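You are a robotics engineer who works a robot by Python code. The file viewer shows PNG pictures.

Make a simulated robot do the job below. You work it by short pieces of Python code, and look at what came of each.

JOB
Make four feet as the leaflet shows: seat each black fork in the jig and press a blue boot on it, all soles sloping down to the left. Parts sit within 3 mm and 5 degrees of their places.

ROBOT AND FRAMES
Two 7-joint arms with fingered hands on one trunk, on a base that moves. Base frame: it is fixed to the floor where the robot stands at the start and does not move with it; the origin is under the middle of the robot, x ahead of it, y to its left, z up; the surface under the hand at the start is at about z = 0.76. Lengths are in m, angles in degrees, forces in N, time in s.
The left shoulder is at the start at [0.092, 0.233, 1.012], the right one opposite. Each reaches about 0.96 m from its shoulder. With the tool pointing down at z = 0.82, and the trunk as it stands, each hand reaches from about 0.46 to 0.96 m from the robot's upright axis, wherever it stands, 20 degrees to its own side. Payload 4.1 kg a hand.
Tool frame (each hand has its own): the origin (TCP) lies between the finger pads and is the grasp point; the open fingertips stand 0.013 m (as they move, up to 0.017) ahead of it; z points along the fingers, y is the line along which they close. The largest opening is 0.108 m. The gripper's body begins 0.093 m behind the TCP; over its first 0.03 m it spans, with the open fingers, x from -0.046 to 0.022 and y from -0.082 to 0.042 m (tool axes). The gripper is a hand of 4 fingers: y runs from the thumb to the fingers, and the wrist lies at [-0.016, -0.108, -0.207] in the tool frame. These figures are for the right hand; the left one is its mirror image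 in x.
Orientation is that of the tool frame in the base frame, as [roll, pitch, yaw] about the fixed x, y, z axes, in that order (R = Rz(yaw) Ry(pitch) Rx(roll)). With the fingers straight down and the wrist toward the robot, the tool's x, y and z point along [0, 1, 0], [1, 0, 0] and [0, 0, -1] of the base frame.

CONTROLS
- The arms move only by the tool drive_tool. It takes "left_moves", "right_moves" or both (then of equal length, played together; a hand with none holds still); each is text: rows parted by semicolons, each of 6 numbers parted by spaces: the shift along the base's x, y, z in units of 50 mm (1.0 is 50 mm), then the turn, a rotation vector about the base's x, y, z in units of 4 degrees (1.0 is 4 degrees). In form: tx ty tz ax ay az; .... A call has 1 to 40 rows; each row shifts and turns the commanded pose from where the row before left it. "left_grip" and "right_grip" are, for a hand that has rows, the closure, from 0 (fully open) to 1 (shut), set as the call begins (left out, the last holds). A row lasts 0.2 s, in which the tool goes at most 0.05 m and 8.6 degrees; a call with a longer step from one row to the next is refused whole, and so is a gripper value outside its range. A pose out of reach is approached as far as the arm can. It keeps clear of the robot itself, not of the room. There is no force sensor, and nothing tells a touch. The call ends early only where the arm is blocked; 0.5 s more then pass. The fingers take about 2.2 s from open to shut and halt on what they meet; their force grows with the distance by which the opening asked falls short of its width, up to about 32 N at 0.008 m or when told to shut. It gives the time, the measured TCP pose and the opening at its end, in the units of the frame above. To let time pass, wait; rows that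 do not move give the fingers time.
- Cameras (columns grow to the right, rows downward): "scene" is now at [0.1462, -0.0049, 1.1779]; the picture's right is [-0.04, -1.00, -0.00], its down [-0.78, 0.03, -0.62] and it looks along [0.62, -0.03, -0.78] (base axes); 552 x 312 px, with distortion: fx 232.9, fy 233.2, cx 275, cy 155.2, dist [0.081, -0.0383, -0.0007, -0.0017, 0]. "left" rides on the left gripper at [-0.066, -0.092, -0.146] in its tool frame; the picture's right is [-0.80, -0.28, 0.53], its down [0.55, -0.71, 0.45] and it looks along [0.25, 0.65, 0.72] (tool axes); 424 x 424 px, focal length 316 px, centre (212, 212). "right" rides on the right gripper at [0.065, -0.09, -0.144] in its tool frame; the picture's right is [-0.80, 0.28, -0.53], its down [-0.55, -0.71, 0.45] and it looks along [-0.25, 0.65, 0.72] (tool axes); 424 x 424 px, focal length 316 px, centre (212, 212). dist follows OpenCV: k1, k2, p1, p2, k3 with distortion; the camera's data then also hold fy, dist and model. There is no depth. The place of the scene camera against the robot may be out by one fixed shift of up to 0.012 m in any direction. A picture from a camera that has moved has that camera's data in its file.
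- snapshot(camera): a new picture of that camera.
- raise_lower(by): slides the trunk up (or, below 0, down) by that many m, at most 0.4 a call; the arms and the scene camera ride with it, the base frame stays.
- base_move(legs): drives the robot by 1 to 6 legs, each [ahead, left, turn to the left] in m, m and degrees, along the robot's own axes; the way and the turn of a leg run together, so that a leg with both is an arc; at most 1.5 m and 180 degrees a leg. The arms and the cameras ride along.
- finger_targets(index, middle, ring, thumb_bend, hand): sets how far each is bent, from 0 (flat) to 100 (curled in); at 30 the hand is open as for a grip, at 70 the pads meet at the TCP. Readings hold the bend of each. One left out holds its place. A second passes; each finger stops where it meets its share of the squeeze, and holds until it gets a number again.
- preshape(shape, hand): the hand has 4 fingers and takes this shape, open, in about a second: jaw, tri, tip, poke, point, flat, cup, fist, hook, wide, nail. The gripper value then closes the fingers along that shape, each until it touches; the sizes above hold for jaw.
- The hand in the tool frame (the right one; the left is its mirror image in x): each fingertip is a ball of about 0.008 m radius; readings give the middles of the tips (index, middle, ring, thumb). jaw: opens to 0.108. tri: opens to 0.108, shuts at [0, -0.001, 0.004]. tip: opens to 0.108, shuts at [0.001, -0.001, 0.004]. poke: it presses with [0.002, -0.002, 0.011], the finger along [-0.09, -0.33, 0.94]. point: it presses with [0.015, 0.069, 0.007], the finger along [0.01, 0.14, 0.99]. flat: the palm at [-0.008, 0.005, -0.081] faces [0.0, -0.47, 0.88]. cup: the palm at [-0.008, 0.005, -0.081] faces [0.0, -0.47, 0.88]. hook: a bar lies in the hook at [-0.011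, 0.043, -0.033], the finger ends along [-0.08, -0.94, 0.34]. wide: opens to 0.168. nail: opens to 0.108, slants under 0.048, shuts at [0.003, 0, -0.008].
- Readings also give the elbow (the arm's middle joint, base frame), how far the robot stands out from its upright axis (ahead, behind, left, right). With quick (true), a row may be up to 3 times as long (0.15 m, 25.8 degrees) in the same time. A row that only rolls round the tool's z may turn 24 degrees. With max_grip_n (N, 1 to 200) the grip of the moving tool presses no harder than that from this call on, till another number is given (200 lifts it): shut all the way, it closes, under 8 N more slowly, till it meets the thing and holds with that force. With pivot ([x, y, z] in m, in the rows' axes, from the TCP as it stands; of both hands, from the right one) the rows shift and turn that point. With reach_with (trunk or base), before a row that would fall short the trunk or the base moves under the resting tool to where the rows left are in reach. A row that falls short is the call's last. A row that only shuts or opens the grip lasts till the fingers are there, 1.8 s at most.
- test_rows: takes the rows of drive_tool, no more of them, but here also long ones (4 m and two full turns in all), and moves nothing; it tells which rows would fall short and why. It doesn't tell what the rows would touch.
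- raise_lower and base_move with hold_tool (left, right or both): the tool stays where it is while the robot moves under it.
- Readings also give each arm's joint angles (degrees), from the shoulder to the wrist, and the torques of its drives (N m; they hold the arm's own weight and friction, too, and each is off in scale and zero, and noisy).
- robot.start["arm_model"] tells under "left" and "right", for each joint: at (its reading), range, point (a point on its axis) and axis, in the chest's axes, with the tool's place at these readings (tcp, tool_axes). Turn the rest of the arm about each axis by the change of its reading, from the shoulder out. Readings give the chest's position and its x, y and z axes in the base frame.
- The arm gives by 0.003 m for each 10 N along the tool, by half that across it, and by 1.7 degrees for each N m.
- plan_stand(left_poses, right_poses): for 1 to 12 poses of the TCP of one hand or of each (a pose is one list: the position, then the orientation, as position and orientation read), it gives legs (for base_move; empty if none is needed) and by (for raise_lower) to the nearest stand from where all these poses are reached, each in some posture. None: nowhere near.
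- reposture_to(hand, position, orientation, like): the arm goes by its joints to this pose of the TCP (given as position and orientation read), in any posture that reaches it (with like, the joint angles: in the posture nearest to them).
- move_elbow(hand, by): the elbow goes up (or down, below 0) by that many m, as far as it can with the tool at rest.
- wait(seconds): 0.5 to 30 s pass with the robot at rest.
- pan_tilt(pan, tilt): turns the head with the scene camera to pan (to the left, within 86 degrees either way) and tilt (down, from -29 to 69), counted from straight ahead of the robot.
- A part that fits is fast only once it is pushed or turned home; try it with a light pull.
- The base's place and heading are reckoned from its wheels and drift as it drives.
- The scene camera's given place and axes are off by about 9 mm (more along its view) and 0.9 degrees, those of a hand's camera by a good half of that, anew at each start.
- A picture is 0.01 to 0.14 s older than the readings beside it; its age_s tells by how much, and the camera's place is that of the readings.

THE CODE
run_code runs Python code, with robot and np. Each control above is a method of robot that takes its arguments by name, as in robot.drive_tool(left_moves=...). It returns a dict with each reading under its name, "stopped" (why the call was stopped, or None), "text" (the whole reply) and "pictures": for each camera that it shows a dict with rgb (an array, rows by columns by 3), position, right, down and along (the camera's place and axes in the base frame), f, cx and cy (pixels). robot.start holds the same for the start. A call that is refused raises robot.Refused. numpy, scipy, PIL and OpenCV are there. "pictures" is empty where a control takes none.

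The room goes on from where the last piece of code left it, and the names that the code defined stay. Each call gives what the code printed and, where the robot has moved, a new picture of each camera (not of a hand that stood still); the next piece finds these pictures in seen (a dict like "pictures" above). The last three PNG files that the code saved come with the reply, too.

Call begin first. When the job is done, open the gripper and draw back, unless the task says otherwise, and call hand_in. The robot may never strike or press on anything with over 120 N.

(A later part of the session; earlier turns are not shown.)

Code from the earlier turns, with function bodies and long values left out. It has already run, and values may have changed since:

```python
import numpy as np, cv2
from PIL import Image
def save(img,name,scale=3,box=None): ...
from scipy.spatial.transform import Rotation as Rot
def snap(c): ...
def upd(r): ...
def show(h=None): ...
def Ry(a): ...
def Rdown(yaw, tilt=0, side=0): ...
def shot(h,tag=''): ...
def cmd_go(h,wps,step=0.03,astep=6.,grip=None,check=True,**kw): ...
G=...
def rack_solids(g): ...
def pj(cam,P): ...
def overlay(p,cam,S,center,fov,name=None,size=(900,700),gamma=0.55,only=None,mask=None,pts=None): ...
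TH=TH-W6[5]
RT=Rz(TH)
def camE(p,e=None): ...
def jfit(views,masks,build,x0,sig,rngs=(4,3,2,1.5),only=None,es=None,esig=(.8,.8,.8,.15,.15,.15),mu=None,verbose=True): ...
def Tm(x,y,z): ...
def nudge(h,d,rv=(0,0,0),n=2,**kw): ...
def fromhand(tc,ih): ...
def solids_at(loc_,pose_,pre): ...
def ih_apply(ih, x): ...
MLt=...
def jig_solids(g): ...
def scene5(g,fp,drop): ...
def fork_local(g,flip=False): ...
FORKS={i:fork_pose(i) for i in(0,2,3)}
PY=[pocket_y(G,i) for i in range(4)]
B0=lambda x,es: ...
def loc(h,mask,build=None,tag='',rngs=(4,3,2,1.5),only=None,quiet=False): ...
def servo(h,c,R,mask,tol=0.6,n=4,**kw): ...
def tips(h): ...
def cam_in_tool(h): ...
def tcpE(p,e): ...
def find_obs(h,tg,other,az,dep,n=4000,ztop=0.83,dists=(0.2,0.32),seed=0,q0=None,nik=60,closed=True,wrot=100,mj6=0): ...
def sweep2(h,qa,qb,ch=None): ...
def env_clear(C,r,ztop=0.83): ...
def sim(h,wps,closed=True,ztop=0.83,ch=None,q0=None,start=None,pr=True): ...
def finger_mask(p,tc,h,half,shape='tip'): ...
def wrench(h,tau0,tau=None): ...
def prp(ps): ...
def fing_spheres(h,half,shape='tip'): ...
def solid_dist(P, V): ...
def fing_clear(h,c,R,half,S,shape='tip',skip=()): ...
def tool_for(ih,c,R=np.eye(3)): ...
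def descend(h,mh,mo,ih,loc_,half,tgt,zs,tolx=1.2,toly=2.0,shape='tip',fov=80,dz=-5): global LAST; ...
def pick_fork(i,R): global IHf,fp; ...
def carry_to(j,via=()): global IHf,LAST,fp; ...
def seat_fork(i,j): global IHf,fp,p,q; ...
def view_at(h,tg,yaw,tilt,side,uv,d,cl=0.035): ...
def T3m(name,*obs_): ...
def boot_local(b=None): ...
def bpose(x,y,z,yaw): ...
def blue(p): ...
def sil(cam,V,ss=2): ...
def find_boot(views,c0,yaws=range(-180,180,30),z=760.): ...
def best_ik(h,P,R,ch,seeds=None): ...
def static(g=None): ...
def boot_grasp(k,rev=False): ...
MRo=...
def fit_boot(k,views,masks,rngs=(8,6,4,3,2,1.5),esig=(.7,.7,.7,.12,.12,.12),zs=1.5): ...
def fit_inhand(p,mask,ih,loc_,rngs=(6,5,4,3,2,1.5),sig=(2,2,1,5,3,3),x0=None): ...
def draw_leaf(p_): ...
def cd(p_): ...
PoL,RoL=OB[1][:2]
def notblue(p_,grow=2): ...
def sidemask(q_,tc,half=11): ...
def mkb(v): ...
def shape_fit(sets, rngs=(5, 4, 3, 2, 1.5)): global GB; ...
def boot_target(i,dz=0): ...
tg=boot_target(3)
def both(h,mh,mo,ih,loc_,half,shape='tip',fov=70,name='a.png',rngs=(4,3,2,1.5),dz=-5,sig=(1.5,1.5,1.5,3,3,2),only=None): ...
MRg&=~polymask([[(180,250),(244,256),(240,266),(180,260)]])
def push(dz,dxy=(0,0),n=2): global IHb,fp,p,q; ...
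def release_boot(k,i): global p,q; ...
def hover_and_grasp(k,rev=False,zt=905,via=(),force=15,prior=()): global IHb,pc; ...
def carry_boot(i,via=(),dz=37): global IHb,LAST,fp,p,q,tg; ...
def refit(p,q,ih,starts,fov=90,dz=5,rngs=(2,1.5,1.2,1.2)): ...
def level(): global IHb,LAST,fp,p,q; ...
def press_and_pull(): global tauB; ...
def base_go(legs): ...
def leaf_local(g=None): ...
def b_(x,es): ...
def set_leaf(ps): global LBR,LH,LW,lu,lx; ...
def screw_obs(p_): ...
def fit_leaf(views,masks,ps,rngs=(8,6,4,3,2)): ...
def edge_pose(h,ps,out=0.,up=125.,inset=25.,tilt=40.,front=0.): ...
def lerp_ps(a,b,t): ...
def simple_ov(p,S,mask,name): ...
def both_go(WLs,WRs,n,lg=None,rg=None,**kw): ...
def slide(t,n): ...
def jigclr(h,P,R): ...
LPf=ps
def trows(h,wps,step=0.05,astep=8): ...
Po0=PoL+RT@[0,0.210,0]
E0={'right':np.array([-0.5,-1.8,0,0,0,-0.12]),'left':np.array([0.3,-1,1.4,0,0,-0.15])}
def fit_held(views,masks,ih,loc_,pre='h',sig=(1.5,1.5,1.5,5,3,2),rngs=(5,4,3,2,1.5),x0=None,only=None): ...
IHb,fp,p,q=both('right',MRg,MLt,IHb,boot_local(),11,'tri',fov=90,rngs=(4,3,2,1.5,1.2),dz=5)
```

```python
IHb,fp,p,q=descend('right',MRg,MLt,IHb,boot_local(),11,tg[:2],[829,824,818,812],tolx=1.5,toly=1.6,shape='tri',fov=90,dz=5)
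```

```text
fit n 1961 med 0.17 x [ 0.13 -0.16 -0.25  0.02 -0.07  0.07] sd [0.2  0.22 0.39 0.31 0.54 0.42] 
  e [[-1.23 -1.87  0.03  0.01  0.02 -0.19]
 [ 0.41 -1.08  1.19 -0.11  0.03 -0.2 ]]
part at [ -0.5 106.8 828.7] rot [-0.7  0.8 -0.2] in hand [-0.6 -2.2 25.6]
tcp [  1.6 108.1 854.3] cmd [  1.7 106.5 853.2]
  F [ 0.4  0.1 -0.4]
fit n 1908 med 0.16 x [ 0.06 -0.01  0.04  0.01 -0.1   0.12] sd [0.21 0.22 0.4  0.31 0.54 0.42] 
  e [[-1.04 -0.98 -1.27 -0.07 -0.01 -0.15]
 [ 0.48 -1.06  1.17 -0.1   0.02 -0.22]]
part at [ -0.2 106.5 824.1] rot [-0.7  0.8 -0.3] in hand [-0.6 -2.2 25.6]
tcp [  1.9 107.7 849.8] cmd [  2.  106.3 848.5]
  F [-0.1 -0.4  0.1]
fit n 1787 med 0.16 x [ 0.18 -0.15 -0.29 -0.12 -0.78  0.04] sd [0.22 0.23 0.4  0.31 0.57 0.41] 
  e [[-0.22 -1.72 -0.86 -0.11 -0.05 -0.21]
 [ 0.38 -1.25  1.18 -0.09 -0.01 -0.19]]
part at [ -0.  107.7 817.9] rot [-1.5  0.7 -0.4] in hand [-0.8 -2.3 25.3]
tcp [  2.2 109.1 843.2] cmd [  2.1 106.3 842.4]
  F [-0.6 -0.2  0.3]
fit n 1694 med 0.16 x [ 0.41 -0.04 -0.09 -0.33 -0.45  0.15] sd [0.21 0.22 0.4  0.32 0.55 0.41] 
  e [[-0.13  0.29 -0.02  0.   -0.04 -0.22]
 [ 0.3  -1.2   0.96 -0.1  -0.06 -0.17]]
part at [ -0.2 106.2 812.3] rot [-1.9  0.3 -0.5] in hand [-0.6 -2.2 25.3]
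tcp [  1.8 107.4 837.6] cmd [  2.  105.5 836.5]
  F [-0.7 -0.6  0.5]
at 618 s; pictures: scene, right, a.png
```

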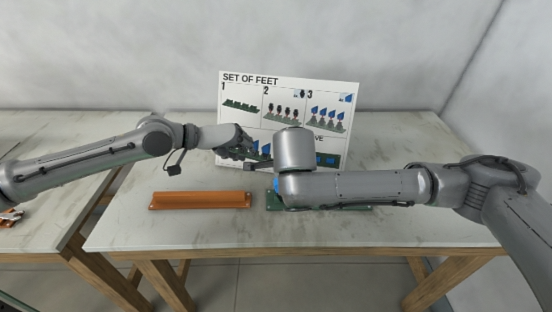

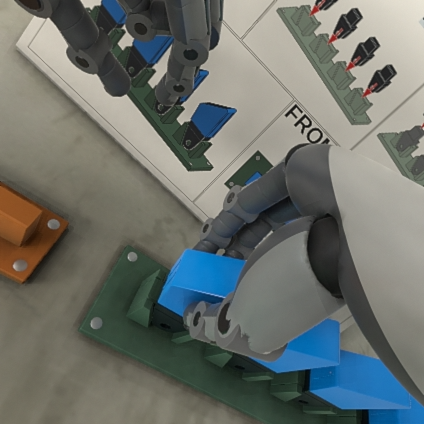

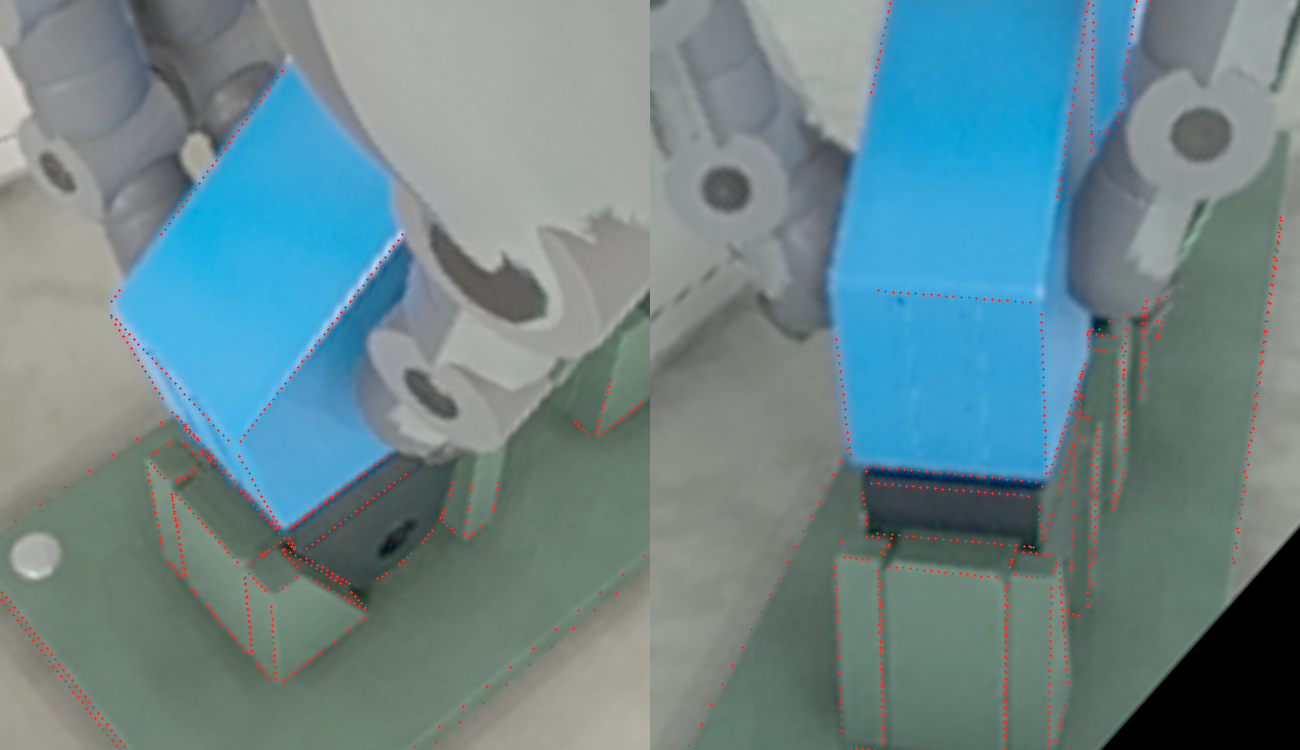

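```python
press_and_pull()
```

```text
w 0.0175 [63.0, 64.0, 100.0, 60.0] [[9.0, 16.4, 5.5], [-9.6, 16.1, 5.1], [-1.4, -20.9, 2.5]]
fit n 1648 med 0.15 x [ 0.03 -0.21  0.03  0.3   0.5   0.22] sd [0.22 0.22 0.4  0.32 0.58 0.42] 
  e [[-1.57 -0.22 -0.66 -0.03  0.04 -0.22]
 [ 0.28 -1.26  1.13 -0.09 -0.06 -0.18]]
part at [ -0.5 106.4 809.4] rot [-1.3  0.5 -0.7] in hand [-0.3 -2.6 25.3]
tcp [  1.9 107.3 834.7] cmd [  2.1 105.7 833.2]
  F [-0.3 -1.4 -2.7] w 0.0176
fit n 1619 med 0.15 x [-0.01 -0.02 -0.36 -0.29 -0.03  0.06] sd [0.22 0.22 0.4  0.32 0.57 0.42] 
  e [[-0.87 -0.43 -0.91  0.02  0.01 -0.25]
 [ 0.22 -1.29  1.18 -0.1  -0.04 -0.17]]
part at [ -0.4 106.8 809.3] rot [-1.4  0.1 -0.8] in hand [-0.3 -2.5 24.9]
tcp [  1.8 107.7 834.2] cmd [  2.1 105.7 830.2]
  F [-1.7 -1.2 -8. ] w 0.0175
fit n 1623 med 0.16 x [-0.   -0.27 -0.47  0.28  0.12 -0.05] sd [0.22 0.22 0.39 0.32 0.57 0.42] 
  e [[ 0.85 -1.06 -0.06  0.02 -0.07 -0.21]
 [ 0.69 -1.57  1.47 -0.12 -0.05 -0.1 ]]
part at [ -0.5 106.8 809. ] rot [-1.2  0.3 -0.7] in hand [-0.3 -2.8 24.5]
tcp [  2.1 107.6 833.5] cmd [  2.1 105.7 827.2]
  F [  0.1  -2.2 -13.8] w 0.0183
fit n 1608 med 0.16 x [-0.07 -0.14 -0.42  0.11 -0.17  0.17] sd [0.21 0.22 0.4  0.32 0.55 0.42] 
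  e [[ 0.98 -1.15 -0.02  0.02 -0.06 -0.22]
 [ 0.68 -1.59  1.58 -0.14 -0.03 -0.12]]
part at [ -0.3 106.8 809. ] rot [-1.4  0.4 -0.9] in hand [-0.4 -3.  24. ]
tcp [  2.4 107.8 833.1] cmd [  2.1 105.7 824.2]
  F [  2.   -1.8 -18.7] w 0.0185
fit n 1618 med 0.16 x [-0.16  0.02  0.44 -0.31  0.28  0.53] sd [0.21 0.22 0.4  0.32 0.57 0.42] 
  e [[-0.74  0.1  -0.38  0.    0.02 -0.22]
 [ 0.85 -1.48  1.59 -0.13 -0.07 -0.13]]
part at [ -0.3 106.8 809.4] rot [-0.9 -0.  -1.2] in hand [-0.4 -2.9 24.5]
tcp [  2.2 107.7 834. ] cmd [  2.1 105.7 832.2]
  F [ 0.5 -2.9 -4.8] w 0.0185
fit n 1684 med 0.16 x [-0.49  0.    0.08  0.37  2.05 -0.28] sd [0.2  0.22 0.39 0.31 0.56 0.43] 
  e [[-0.44 -1.37  0.57 -0.06 -0.03 -0.26]
 [-0.28 -1.13  0.41 -0.05 -0.02 -0.15]]
part at [ -0.3 106.5 812.7] rot [ 1.   0.6 -1. ] in hand [-0.1 -3.  24.6]
tcp [  2.5 107.1 837.3] cmd [  2.1 105.7 837.2]
  F [-0.5 -1.6  0.7] w 0.0184
at 626 s; pictures: scene, a.png, b.png
```

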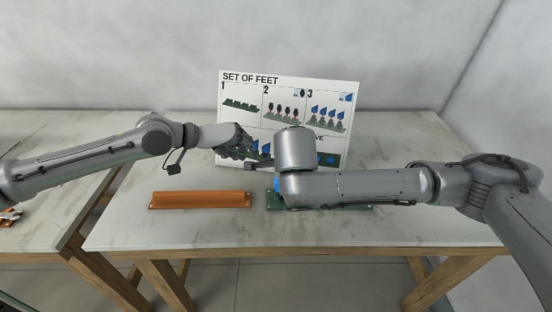

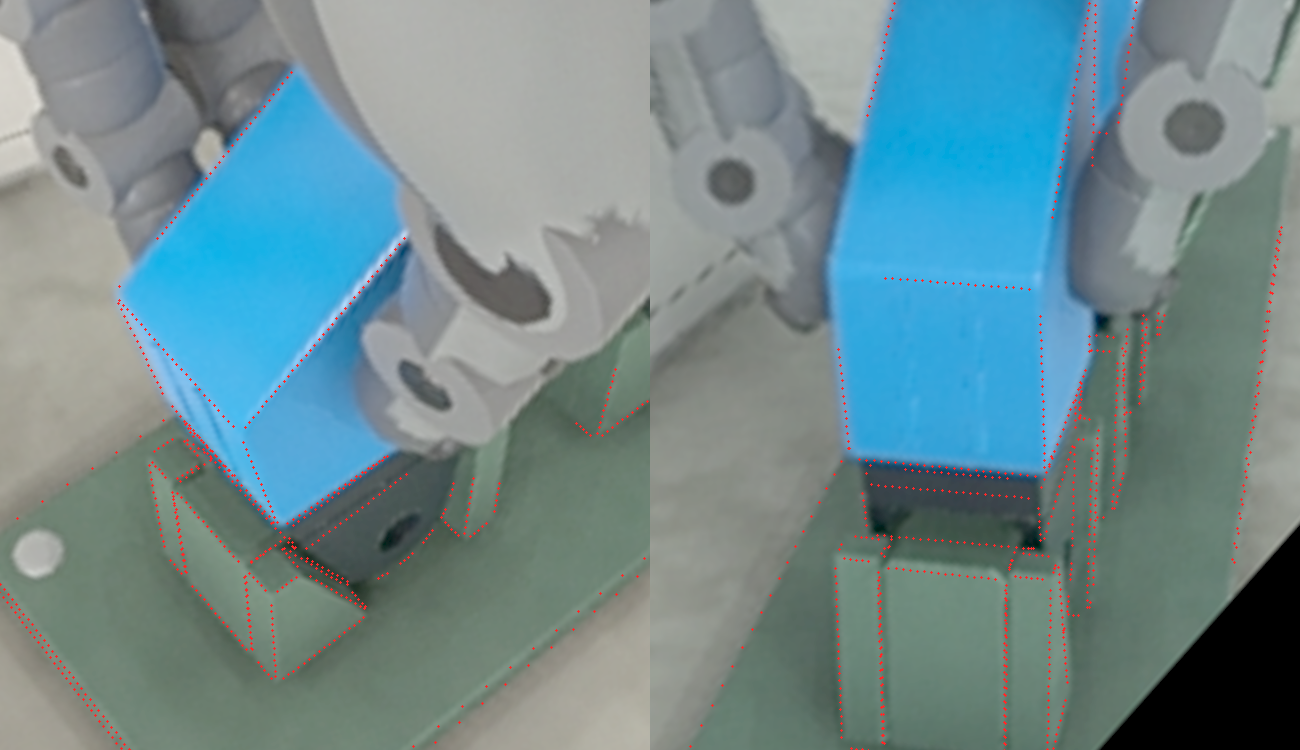

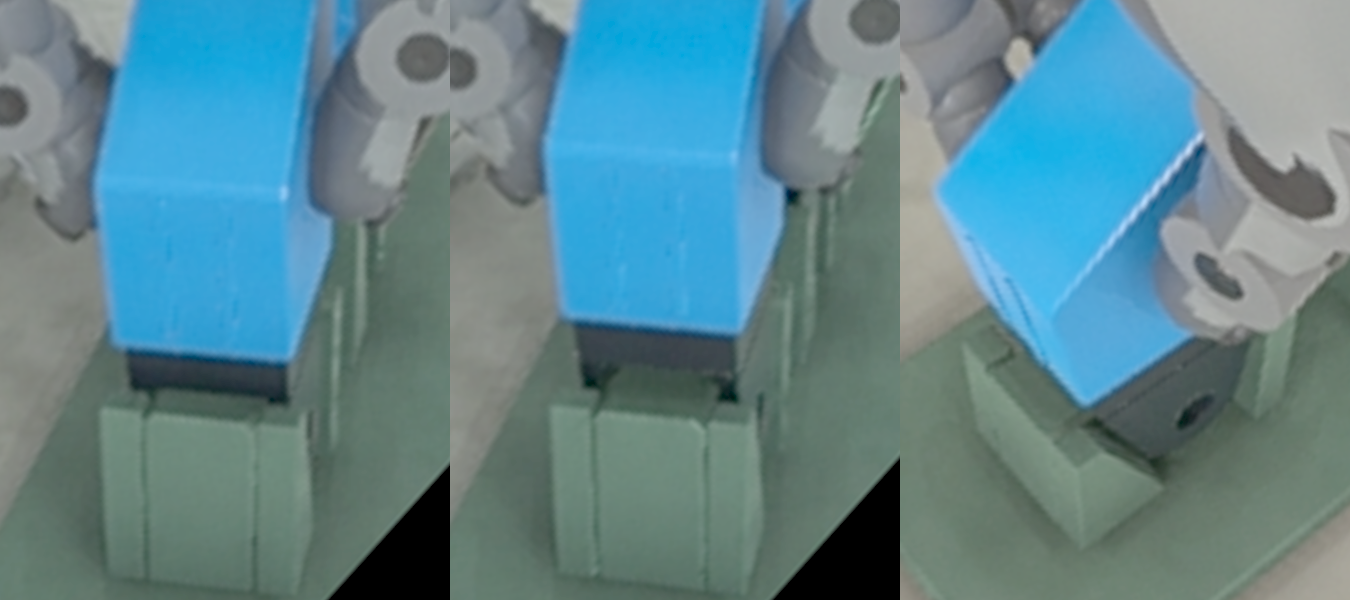

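```python
push(3,dxy=(tg[:2]-fp[0][:2])*0.6); F=push(2.5)
if F[2]>-3.5: F=push(1.5)
if fp[0][2]<810.3: release_boot('b1',1)
else: print('not down')
```

```text
fit n 1654 med 0.14 x [-0.05  0.31  0.2   0.05  1.17 -0.22] sd [0.21 0.22 0.39 0.32 0.58 0.43] 
  e [[ 0.5  -0.92 -0.18  0.01 -0.02 -0.24]
 [-0.29 -0.98  0.56 -0.06  0.01 -0.14]]
part at [ -0.2 106.5 810.8] rot [ 2.2  0.7 -0.7] in hand [ 0.4 -2.8 24.7]
tcp [  2.3 106.6 835.6] cmd [  2.2 105.7 834.2]
  F [ 1.1 -1.6 -1.6] w 0.0185
fit n 1622 med 0.15 x [ 0.01  0.1   0.17 -0.44 -0.76 -0.08] sd [0.2  0.22 0.39 0.32 0.55 0.44] 
  e [[-0.12 -1.35 -0.24  0.   -0.05 -0.26]
 [-0.34 -1.03  0.25 -0.06 -0.03 -0.15]]
part at [ -0.3 106.8 809.4] rot [ 1.5  0.1 -0.6] in hand [ 0.  -2.5 24.9]
tcp [  1.8 107.2 834.3] cmd [  2.2 105.7 831.7]
  F [ 0.  -4.  -5.2] w 0.0175
   w 0.0481 [52.0, 53.0, 95.0, 51.0] [[10.4, 31.1, 4.1], [-8.9, 31.0, 4.2], [-3.0, -31.3, 2.9]]
fit n 2217 med 0.16 x [-0.38  0.71  0.22 -1.37  0.41  0.04] sd [0.18 0.3  0.33 0.5  0.29 0.35] 
  e [[-0.12 -1.58  0.41 -0.11 -0.11 -0.19]
 [-0.17 -1.25  0.24 -0.02 -0.07 -0.23]]
pose [ -0.7 107.5 809.6] [ 0.1  0.5 -0.6]
at 632 s; pictures: scene, right, a.png
```

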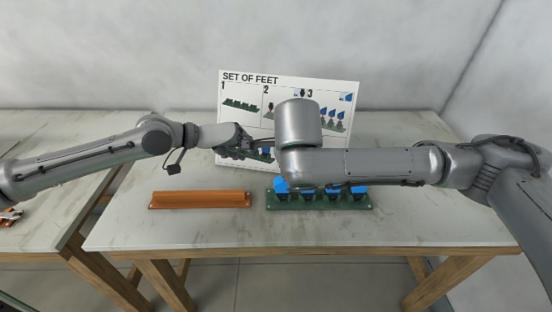

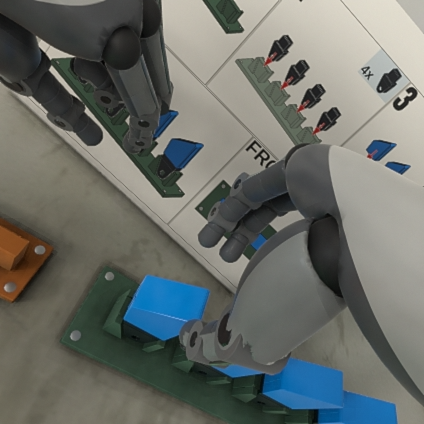

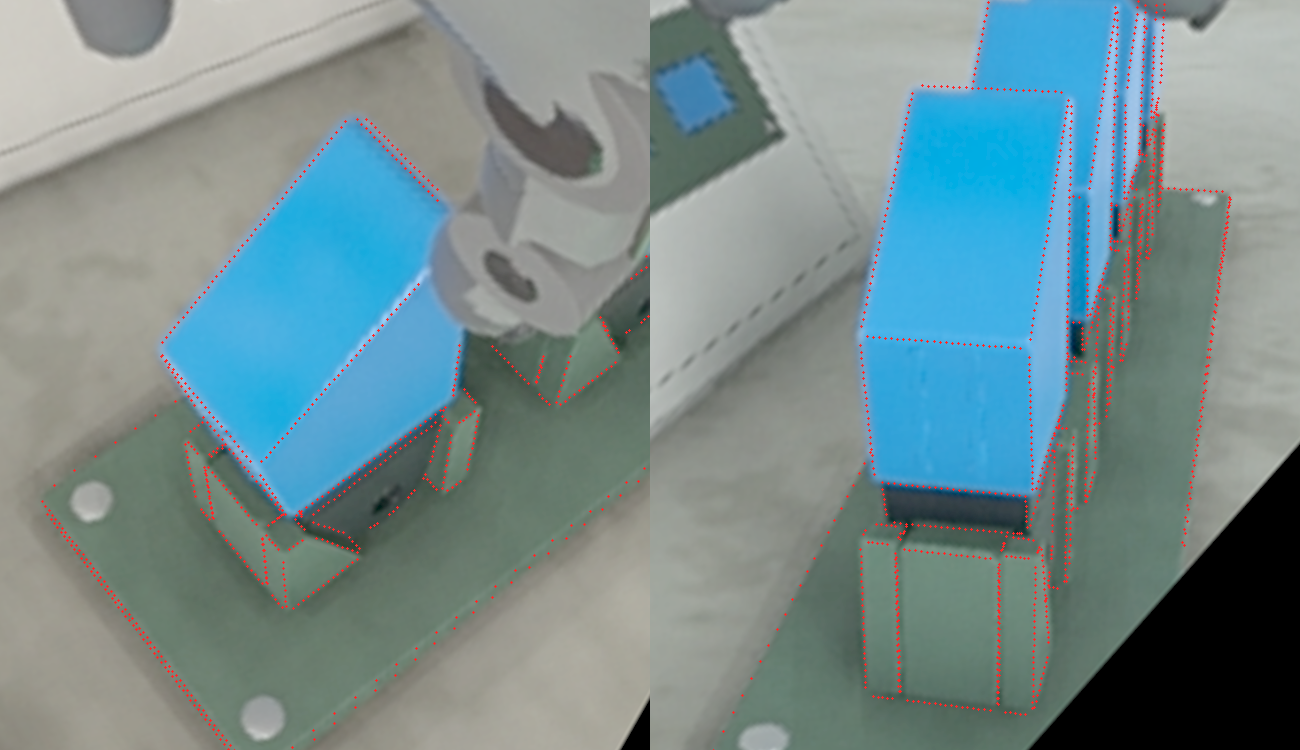

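```python
V=[]
cmd_go('right',[(Tm(2,107,935),None)],step=0.015); V.append(shot('right','fin'))
for P in [(-10,20,940),(-15,-60,940),(-20,-150,935),(-30,-230,935)]:
    cmd_go('right',[(Tm(*P),None)],step=0.025); V.append(shot('right','fin'))
V.append(shot('left','fin'))
WB=[(Po0+RT@[-0.02,0.06,0.04],RoL),(Tm(10,340,945),RoL)]
sim('left',WB,ztop=0.866)
cmd_go('left',WB[:1],step=0.02); V.append(shot('left','fin'))
cmd_go('left',WB[1:],step=0.02); V.append(shot('left','fin'))
s=snap('scene'); save(s['rgb'],'a.png',scale=6,box=(200,60,400,220)); show()
```

```text
right T [  2.  108.  937.3] err [-0.   1.   2.3] [ 0.   -0.03  0.14] w 0.0485
right T [ -8.1  20.2 941.9] err [1.9 0.2 1.9] [ 0.   -0.13  0.14] w 0.0485
right T [-13.4 -60.7 941.4] err [ 1.6 -0.7  1.4] [ 0.1  -0.13  0.24] w 0.0485
right T [ -20.1 -149.1  937.2] err [-0.1  0.9  2.2] [ 0.2  -0.23  0.34] w 0.0485
right T [ -29.5 -227.6  936.8] err [0.5 2.4 1.8] [ 0.1  -0.13  0.14] w 0.0485
  seg hand clr 0.030 arm clr 0.085 err 0.0000 j6 -31..-27 [ 47.  64. -46. 114. 106. -31. -43.]
  seg hand clr 0.036 arm clr 0.124 err 0.0000 j6 -35..-33 [ 38.  74. -33. 119. 119. -35. -52.]
left T [ 53.1 264.9 913.7] err [-0.5 -2.7 -0.4] [ 0.01 -0.18 -0.13] w 0.0145
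left T [  9.5 339.4 944.7] err [-0.5 -0.6 -0.3] [-0.11 -0.11 -0.05] w 0.0145
left [0.3619, 0.2786, 0.9447] [148.7, -12.3, 25.3] w 0.0145 q [38.8, 76.2, -35.2, 119.5, 121.5, -33.6, -53.6] elb [-0.0467, 0.5968, 1.0779]
right [0.4246, -0.2869, 0.9375] [179.2, 1.2, 99.9] w 0.0485 q [42.9, 89.9, -47.5, 135.0, 53.1, -64.2, 66.1] elb [0.0979, -0.586, 1.1532]
base [-0.1869, -0.0264, 9.1] chest [-0.1845, -0.0189, 1.1224] out [0.63, 0.289, 0.664, 0.679] t 640.8
at 641 s; pictures: scene, right, left, a.png
```

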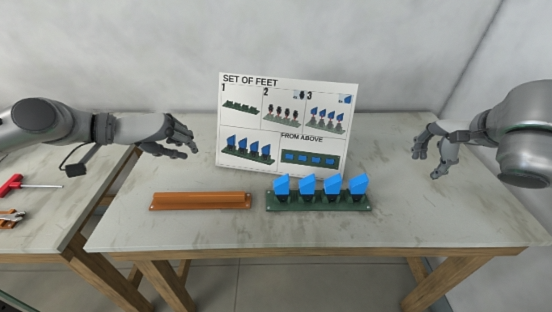

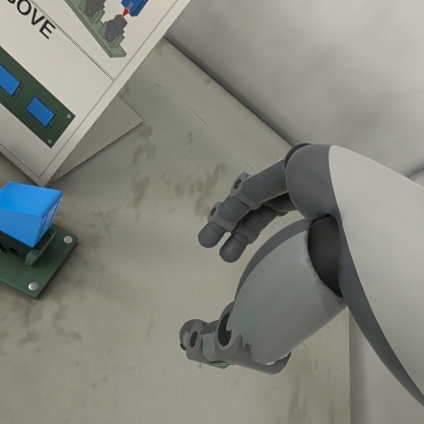

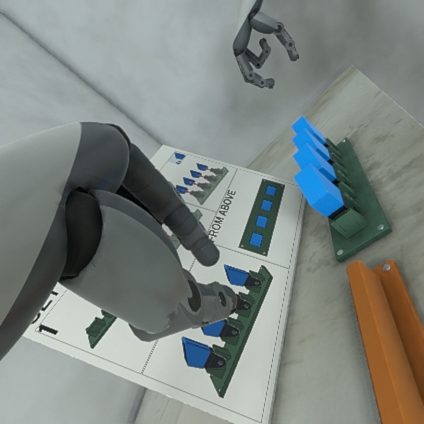

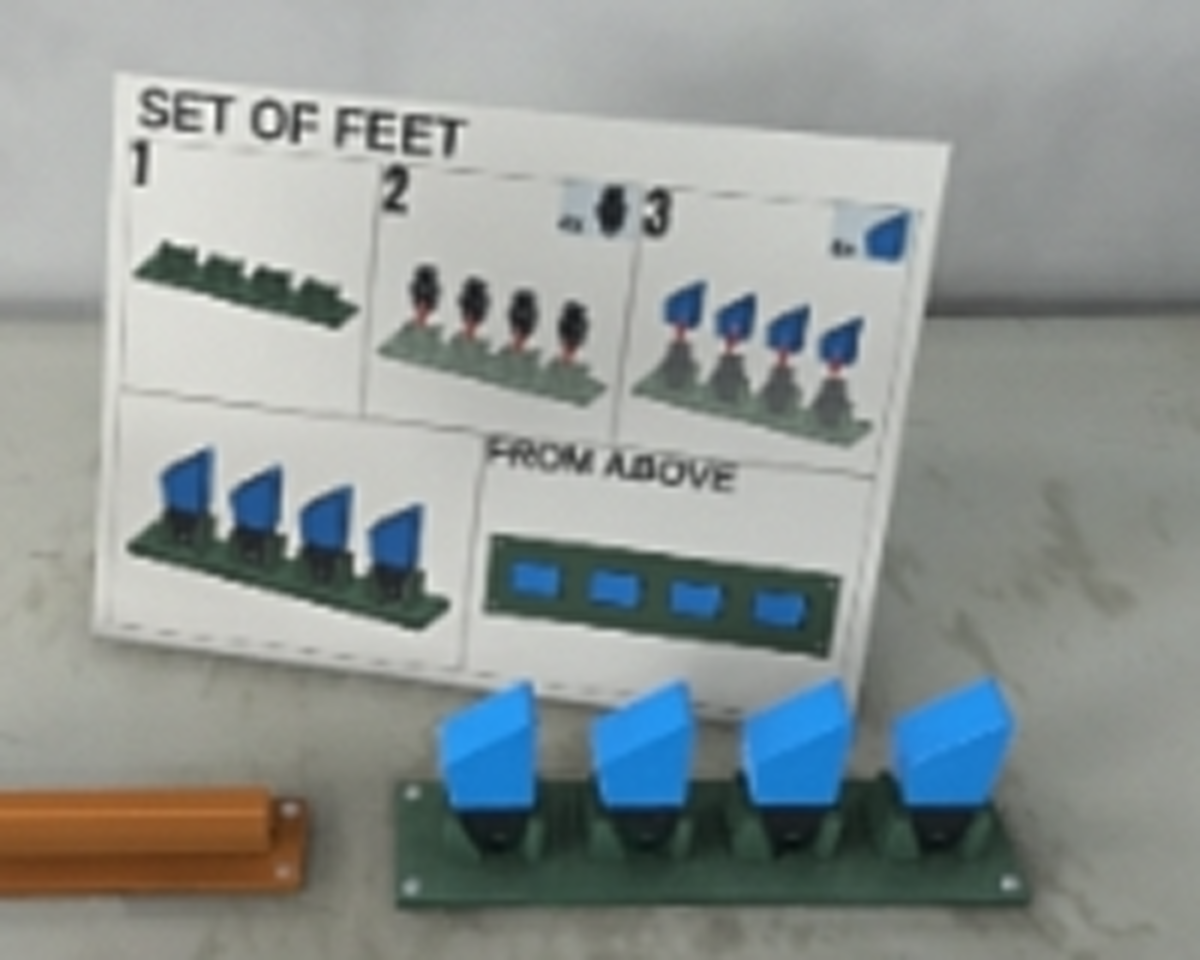

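```python
KS=[('b1',1),('b2',0),('b3',2),('b4',3)]
Ms=[MRo if v['hand']=='right' else MLt for v in V]
def bb(x,es):
    S=jig_solids(G); S.update(rack_solids(G))
    for j,(k,i) in enumerate(KS):
        d=x[6*j:6*j+6]; R=Rot.from_rotvec(d[3:],degrees=True).as_matrix(); c=boot_target(i)+d[:3]
        S.update(solids_at(boot_local(),(c,R),k)); S.update(solids_at(fork_local(G),(c+R@(FORKS[i][0]-boot_target(i)),R),'f%d'%i))
    return S
x,es,sd=jfit(V,Ms,bb,np.zeros(24),np.tile([3,3,3,5,5,5.],4),rngs=(4,3,2,1.5),es=[E0[v['hand']].copy() for v in V],esig=(1.5,1.5,1.2,.15,.15,.2),verbose=False)
for v,e in zip(V,es): v['e']=e
for j,(k,i) in enumerate(KS): print(k,'offset mm',np.round(x[6*j:6*j+3],1),'deg',np.round(x[6*j+3:6*j+6],1),'sd',np.round(sd[6*j:6*j+6],1))
print('PY',np.round(PY,1),[np.round(boot_target(i),1) for k,i in KS])
S=bb(x,es)
Image.fromarray(np.hstack([simple_ov(V[2],S,MRo,''),simple_ov(V[6],S,MLt,'')])).save('a.png')
ps,_=fit_leaf([V[3],V[4],V[7]],[MRo,MRo,MLt],LPf,rngs=(5,4,3,2))
```

```text
b1 offset mm [-0.   0.4  0.4] deg [ 0.2  0.1 -0.3] sd [0.1 0.2 0.2 0.3 0.2 0.3]
b2 offset mm [ 0.4 -0.9  0.5] deg [-0.3 -0.4 -0.3] sd [0.1 0.2 0.3 0.3 0.2 0.3]
b3 offset mm [ 1.4 -1.  -0. ] deg [-0.7 -1.  -0.3] sd [0.1 0.2 0.3 0.3 0.2 0.3]
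b4 offset mm [ 2.  -1.5 -0.9] deg [-0.9 -1.1  1.5] sd [0.2 0.2 0.3 0.3 0.2 0.3]
PY [ 105.2   35.1  -35.1 -105.2] [array([ -0.1, 106.5, 808.8]), array([ -0.2,  36.9, 809.1]), array([ -0.3, -33.5, 809. ]), array([  -0.7, -103. ,  809.1])]
fit n 1737 med 0.21 x [ 65.03 -87.03 -11.36] sd [0.34 0.27 0.12] 
  e [[-1.56 -2.38 -0.51 -0.01 -0.01 -0.13]
 [-0.76 -2.9   0.57 -0.12  0.01 -0.05]
 [ 1.1  -1.06  0.52  0.04  0.05 -0.17]]
at 641 s; pictures: a.png
```

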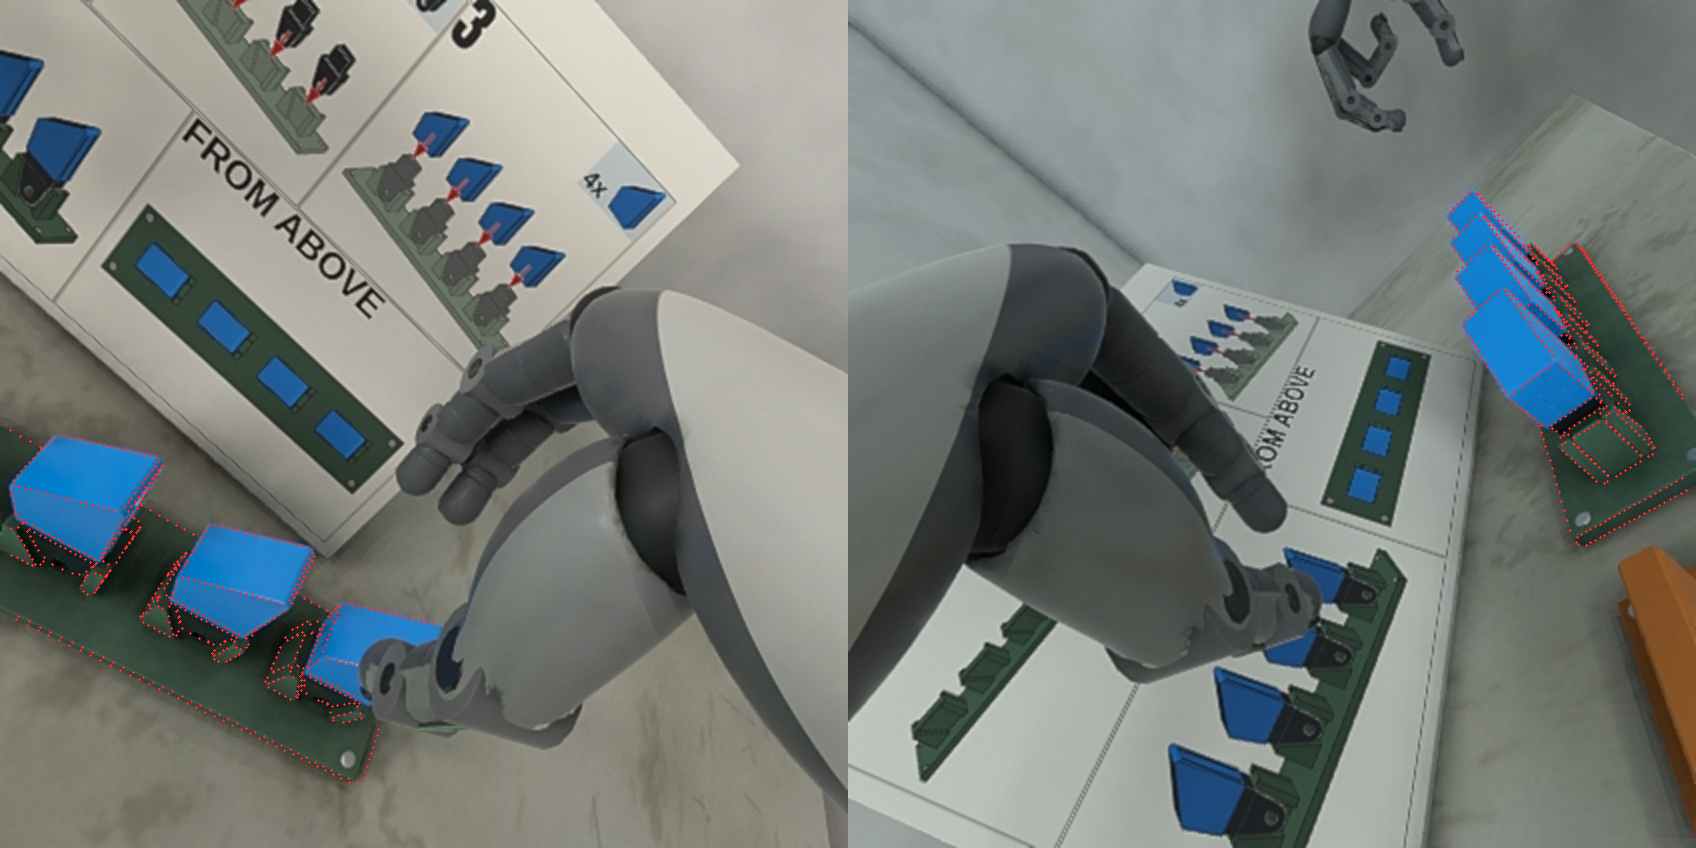

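```python
Rf=Rdown(TH+25,25)
for P in [(-75,-190,880),(-75,-120,880)]:
    t,Rt=cam_in_tool('right'); Rl=RT.T@Rf; C=np.array(P)+Rl@t; Rc=Rl@Rt
    print(np.round(C),[np.round(pj((C,Rc),np.array([0,y,805.]))[0]) for y in PY])
WF=[(Tm(-75,-210,920),Rf),(Tm(-75,-190,880),None),(Tm(-75,-120,880),None)]
sim('right',WF,closed=False,ztop=0.866); print(trows('right',WF))
```

```text
[-244. -190.  986.] [array([-5., 99.]), array([ 36., 142.]), array([ 80., 188.]), array([127., 238.])]
[-244. -120.  986.] [array([ 36., 142.]), array([ 80., 188.]), array([127., 238.]), array([178., 290.])]
  seg hand clr 0.079 arm clr 0.061 err 0.0000 j6 -53..-24 [-11.  87. -11. 137.  26. -24.  53.]
  seg hand clr 0.035 arm clr 0.069 err 0.0000 j6 -28..-28 [ -6.  79. -18. 136.  21. -28.  50.]
  seg hand clr 0.025 arm clr 0.073 err 0.0000 j6 -41..-34 [  7.  74. -32. 141.  12. -41.  57.]
8
every row is in reach
right fingertips at the last pose, as now bent (base frame): [[0.379, -0.163, 0.891], [0.39, -0.178, 0.891], [0.35, -0.229, 0.932], [0.34, -0.207, 0.865]]
at 641 s; pictures: scene
```

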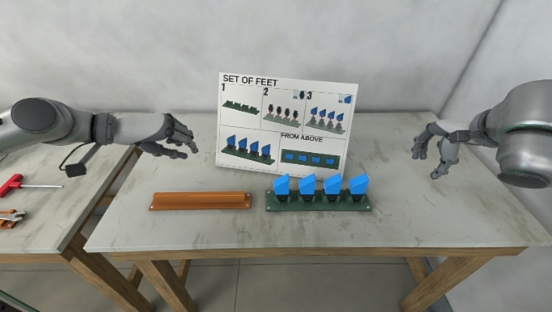

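```python
cmd_go('right',WF[:2],step=0.015,astep=4); show('right')
pf=shot('right','front'); V2=V+[pf]; Ms2=Ms+[MRo]
x2,es2,sd2=jfit(V2,Ms2,bb,np.zeros(24),np.tile([3,3,3,5,5,5.],4),rngs=(3,2,1.5,1.2),es=list(es)+[E0['right'].copy()],esig=(1.5,1.5,1.2,.15,.15,.2),verbose=False)
for j,(k,i) in enumerate(KS): print(k,'offset mm',np.round(x2[6*j:6*j+3],1),'deg',np.round(x2[6*j+3:6*j+6],1))
pf['e']=es2[-1]; print(np.round(pf['e'],1))
overlay(pf,camE(pf,pf['e']),None,[0,-15,815],330,'a.png',size=(1500,700),gamma=0.6);
overlay(pf,camE(pf,pf['e']),bb(x2*0,es2),[0,-15,815],330,'b.png',size=(1500,700),gamma=0.6,mask=MRo);
```

```text
right T [ -73.7 -188.6  882.2] err [1.3 1.4 2.2] [0.05 0.13 0.27] w 0.0485
right [0.3738, -0.2558, 0.8822] [155.1, -0.1, 125.5] w 0.0485 q [2.8, 92.3, -36.0, 131.0, -11.0, -17.8, 88.6] elb [0.0159, -0.6185, 1.124]
base [-0.1869, -0.0264, 9.1] chest [-0.1849, -0.0192, 1.1249] out [0.626, 0.289, 0.663, 0.695] t 644.2
b1 offset mm [-0.1  0.1  0.2] deg [ 0.1  0.4 -0.3]
b2 offset mm [-0.1 -1.  -0.3] deg [-0.1  0.6 -0.3]
b3 offset mm [ 0.4 -0.9 -0.4] deg [-0.4  0.7 -0.4]
b4 offset mm [ 0.7 -1.  -0.7] deg [-0.4  0.6  1. ]
[-0.1 -1.1 -0.4  0.1 -0.1 -0.1]
at 644 s; pictures: scene, right, a.png, b.png
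```

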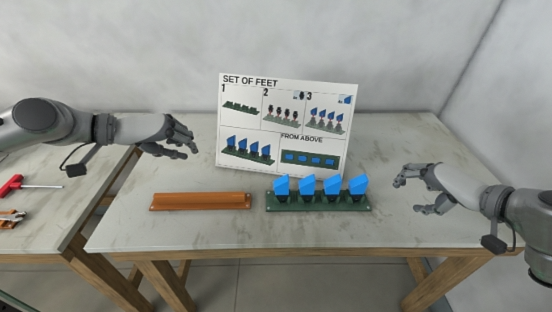

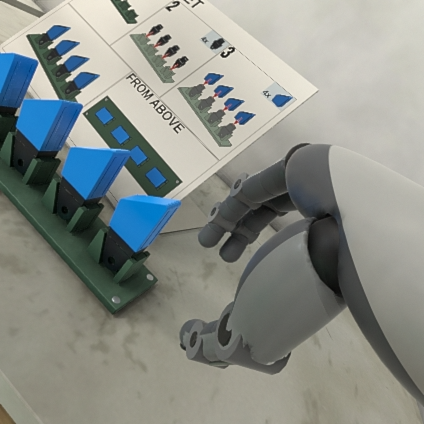

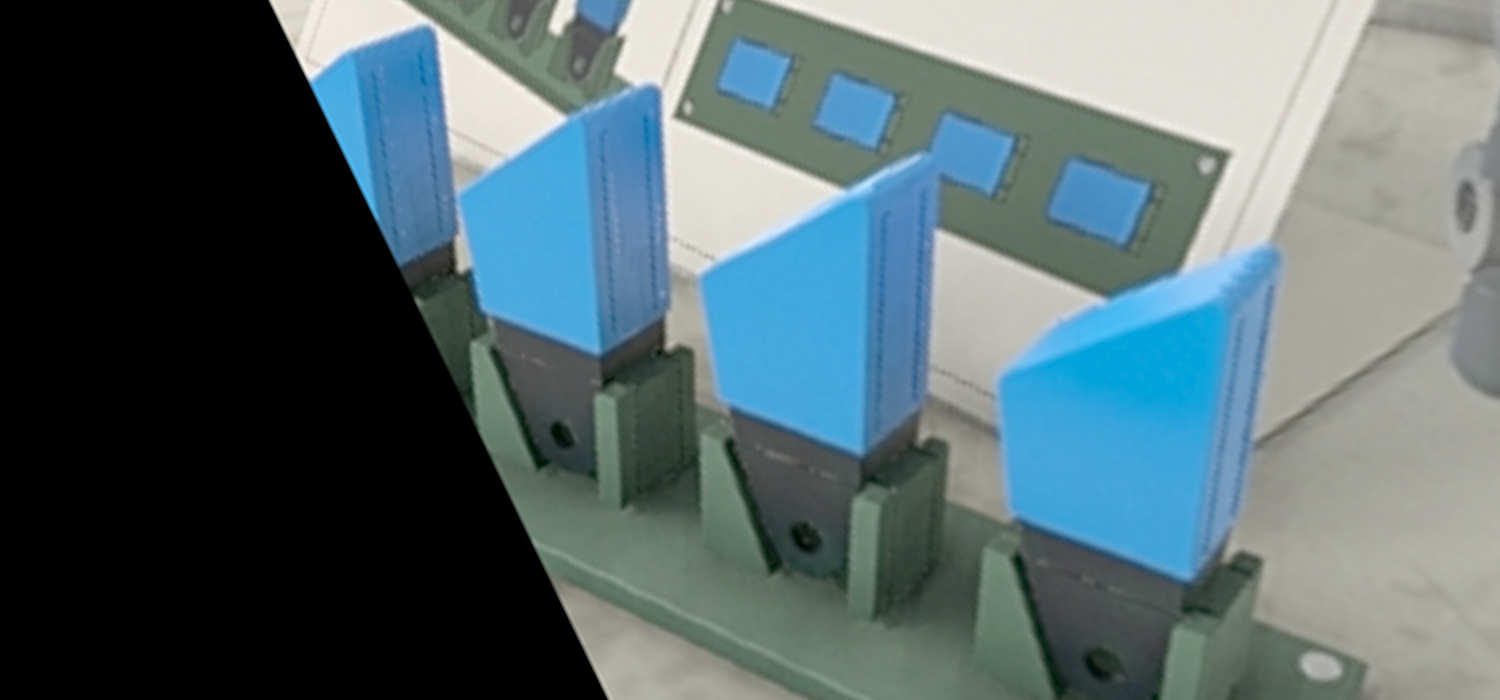

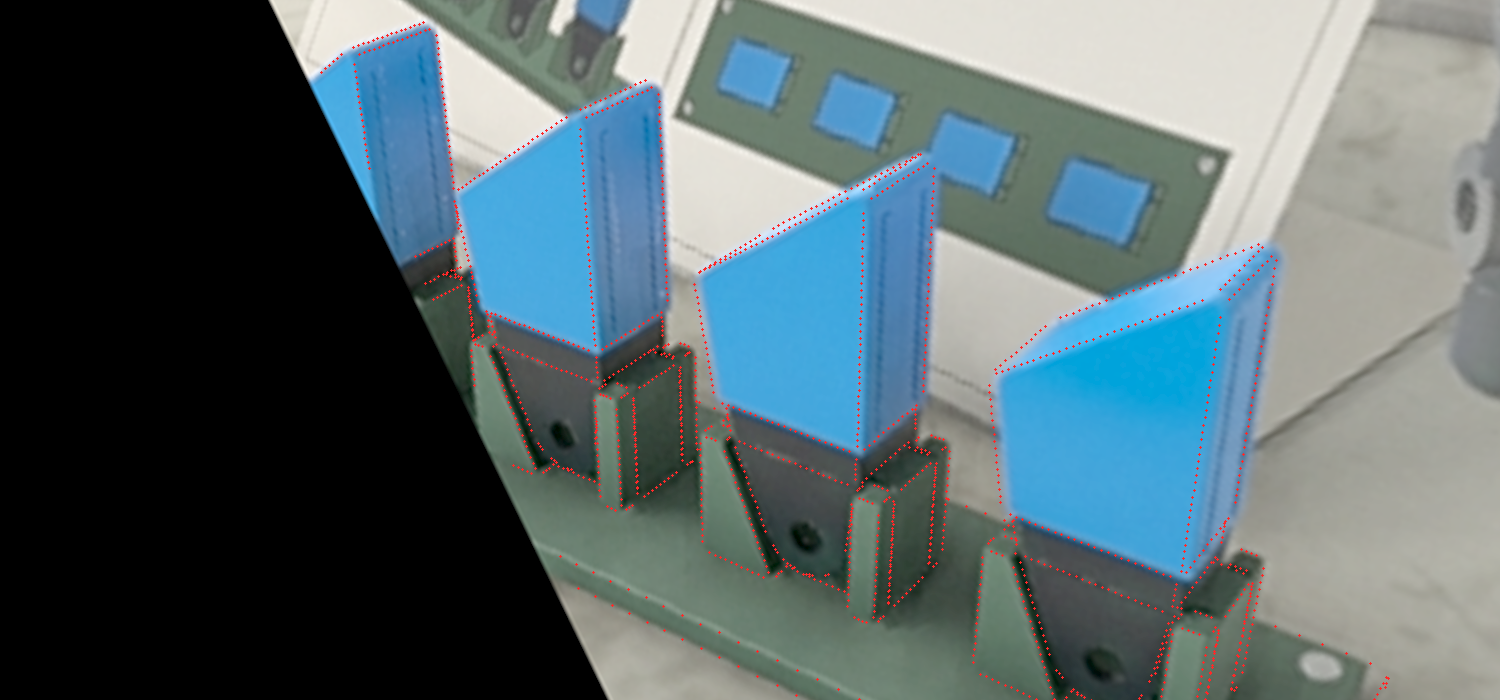

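```python
WE=[(Tm(-50,-220,930),Rdown(TH+10,10)),(Tm(-25,-260,970),Rdown(TH))]
sim('right',WE,closed=False,ztop=0.866); sim('left',[(Tm(-10,360,980),RoL)],closed=False,ztop=0.866)
cmd_go('right',WE,step=0.02,astep=4)
cmd_go('left',[(Tm(-10,360,980),RoL)],step=0.02)
upd(robot.drive_tool(left_moves='0 0 0 0 0 0',right_moves='0 0 0 0 0 0',left_grip=0.0,right_grip=0.0))
upd(robot.wait(seconds=2)); show()
s=snap('scene'); save(s['rgb'],'a.png',scale=3)
```

```text
seg hand clr 0.061 arm clr 0.064 err 0.0000 j6 -44..-30 [ 32.  97. -48. 138.  37. -44.  68.]
  seg hand clr 0.117 arm clr 0.071 err 0.0000 j6 -60..-51 [ 46.  95. -47. 131.  63. -60.  59.]
  seg hand clr 0.069 arm clr 0.193 err 0.0000 j6 -36..-36 [ 37.  81. -30. 121. 127. -36. -54.]
right T [ -23.7 -260.2  971.6] err [ 1.3 -0.2  1.6] [ 0.3  -0.1   0.17] w 0.0485
left T [-11.  357.9 979.4] err [-1.  -2.1 -0.6] [-0.02 -0.09 -0.13] w 0.0145
left [0.3384, 0.2932, 0.9794] [148.8, -12.3, 25.2] w 0.1016 q [36.2, 81.2, -29.1, 121.9, 127.0, -35.6, -54.0] elb [-0.0734, 0.6059, 1.1053]
right [0.436, -0.3176, 0.9716] [179.8, -0.2, 100.4] w 0.1047 q [50.2, 96.8, -52.3, 131.6, 63.1, -57.3, 59.9] elb [0.0785, -0.5874, 1.1972]
base [-0.1869, -0.0264, 9.1] chest [-0.1847, -0.019, 1.1249] out [0.648, 0.289, 0.674, 0.685] t 655.3
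at 656 s; pictures: scene, right, left, a.png
```

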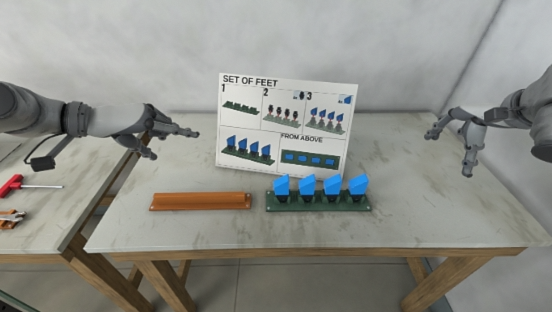

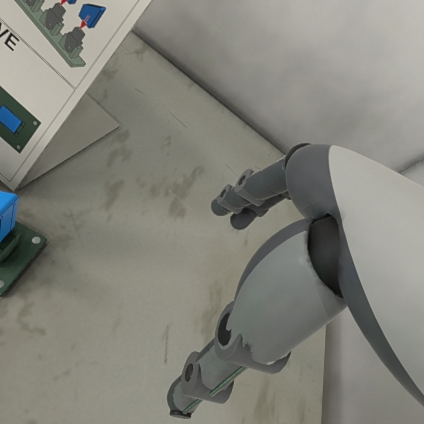

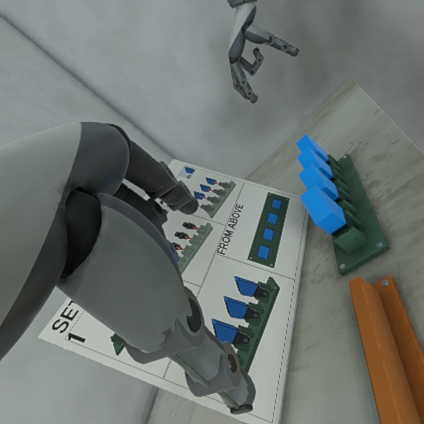

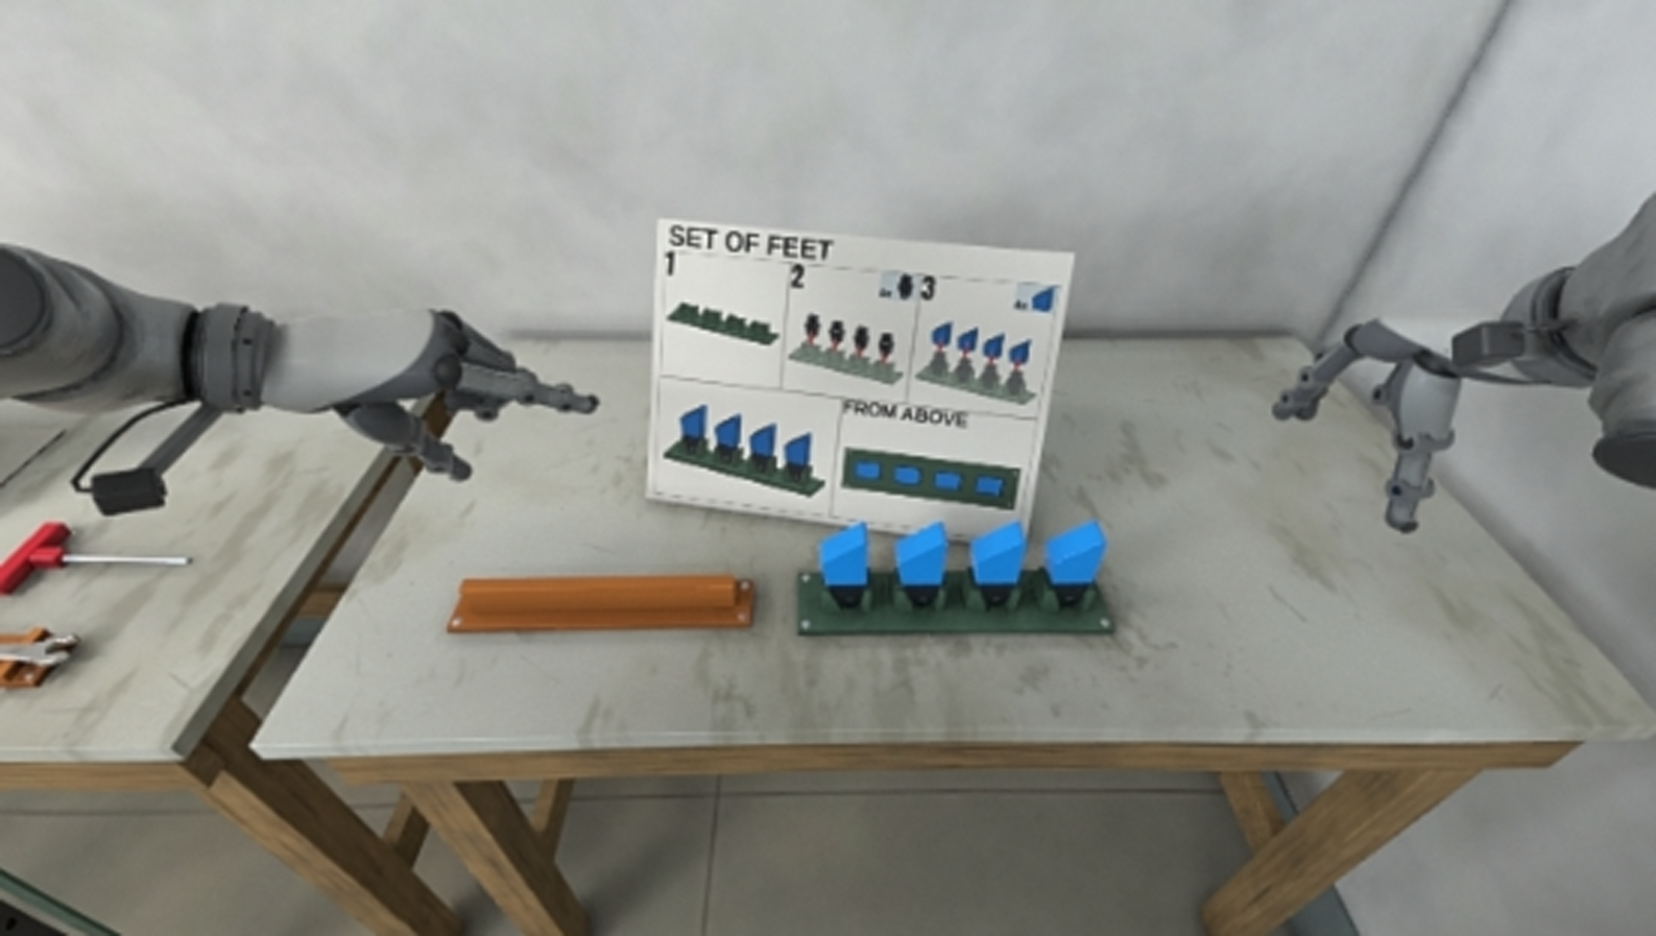

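Request:
hand_in()

```text
Handed in.
```

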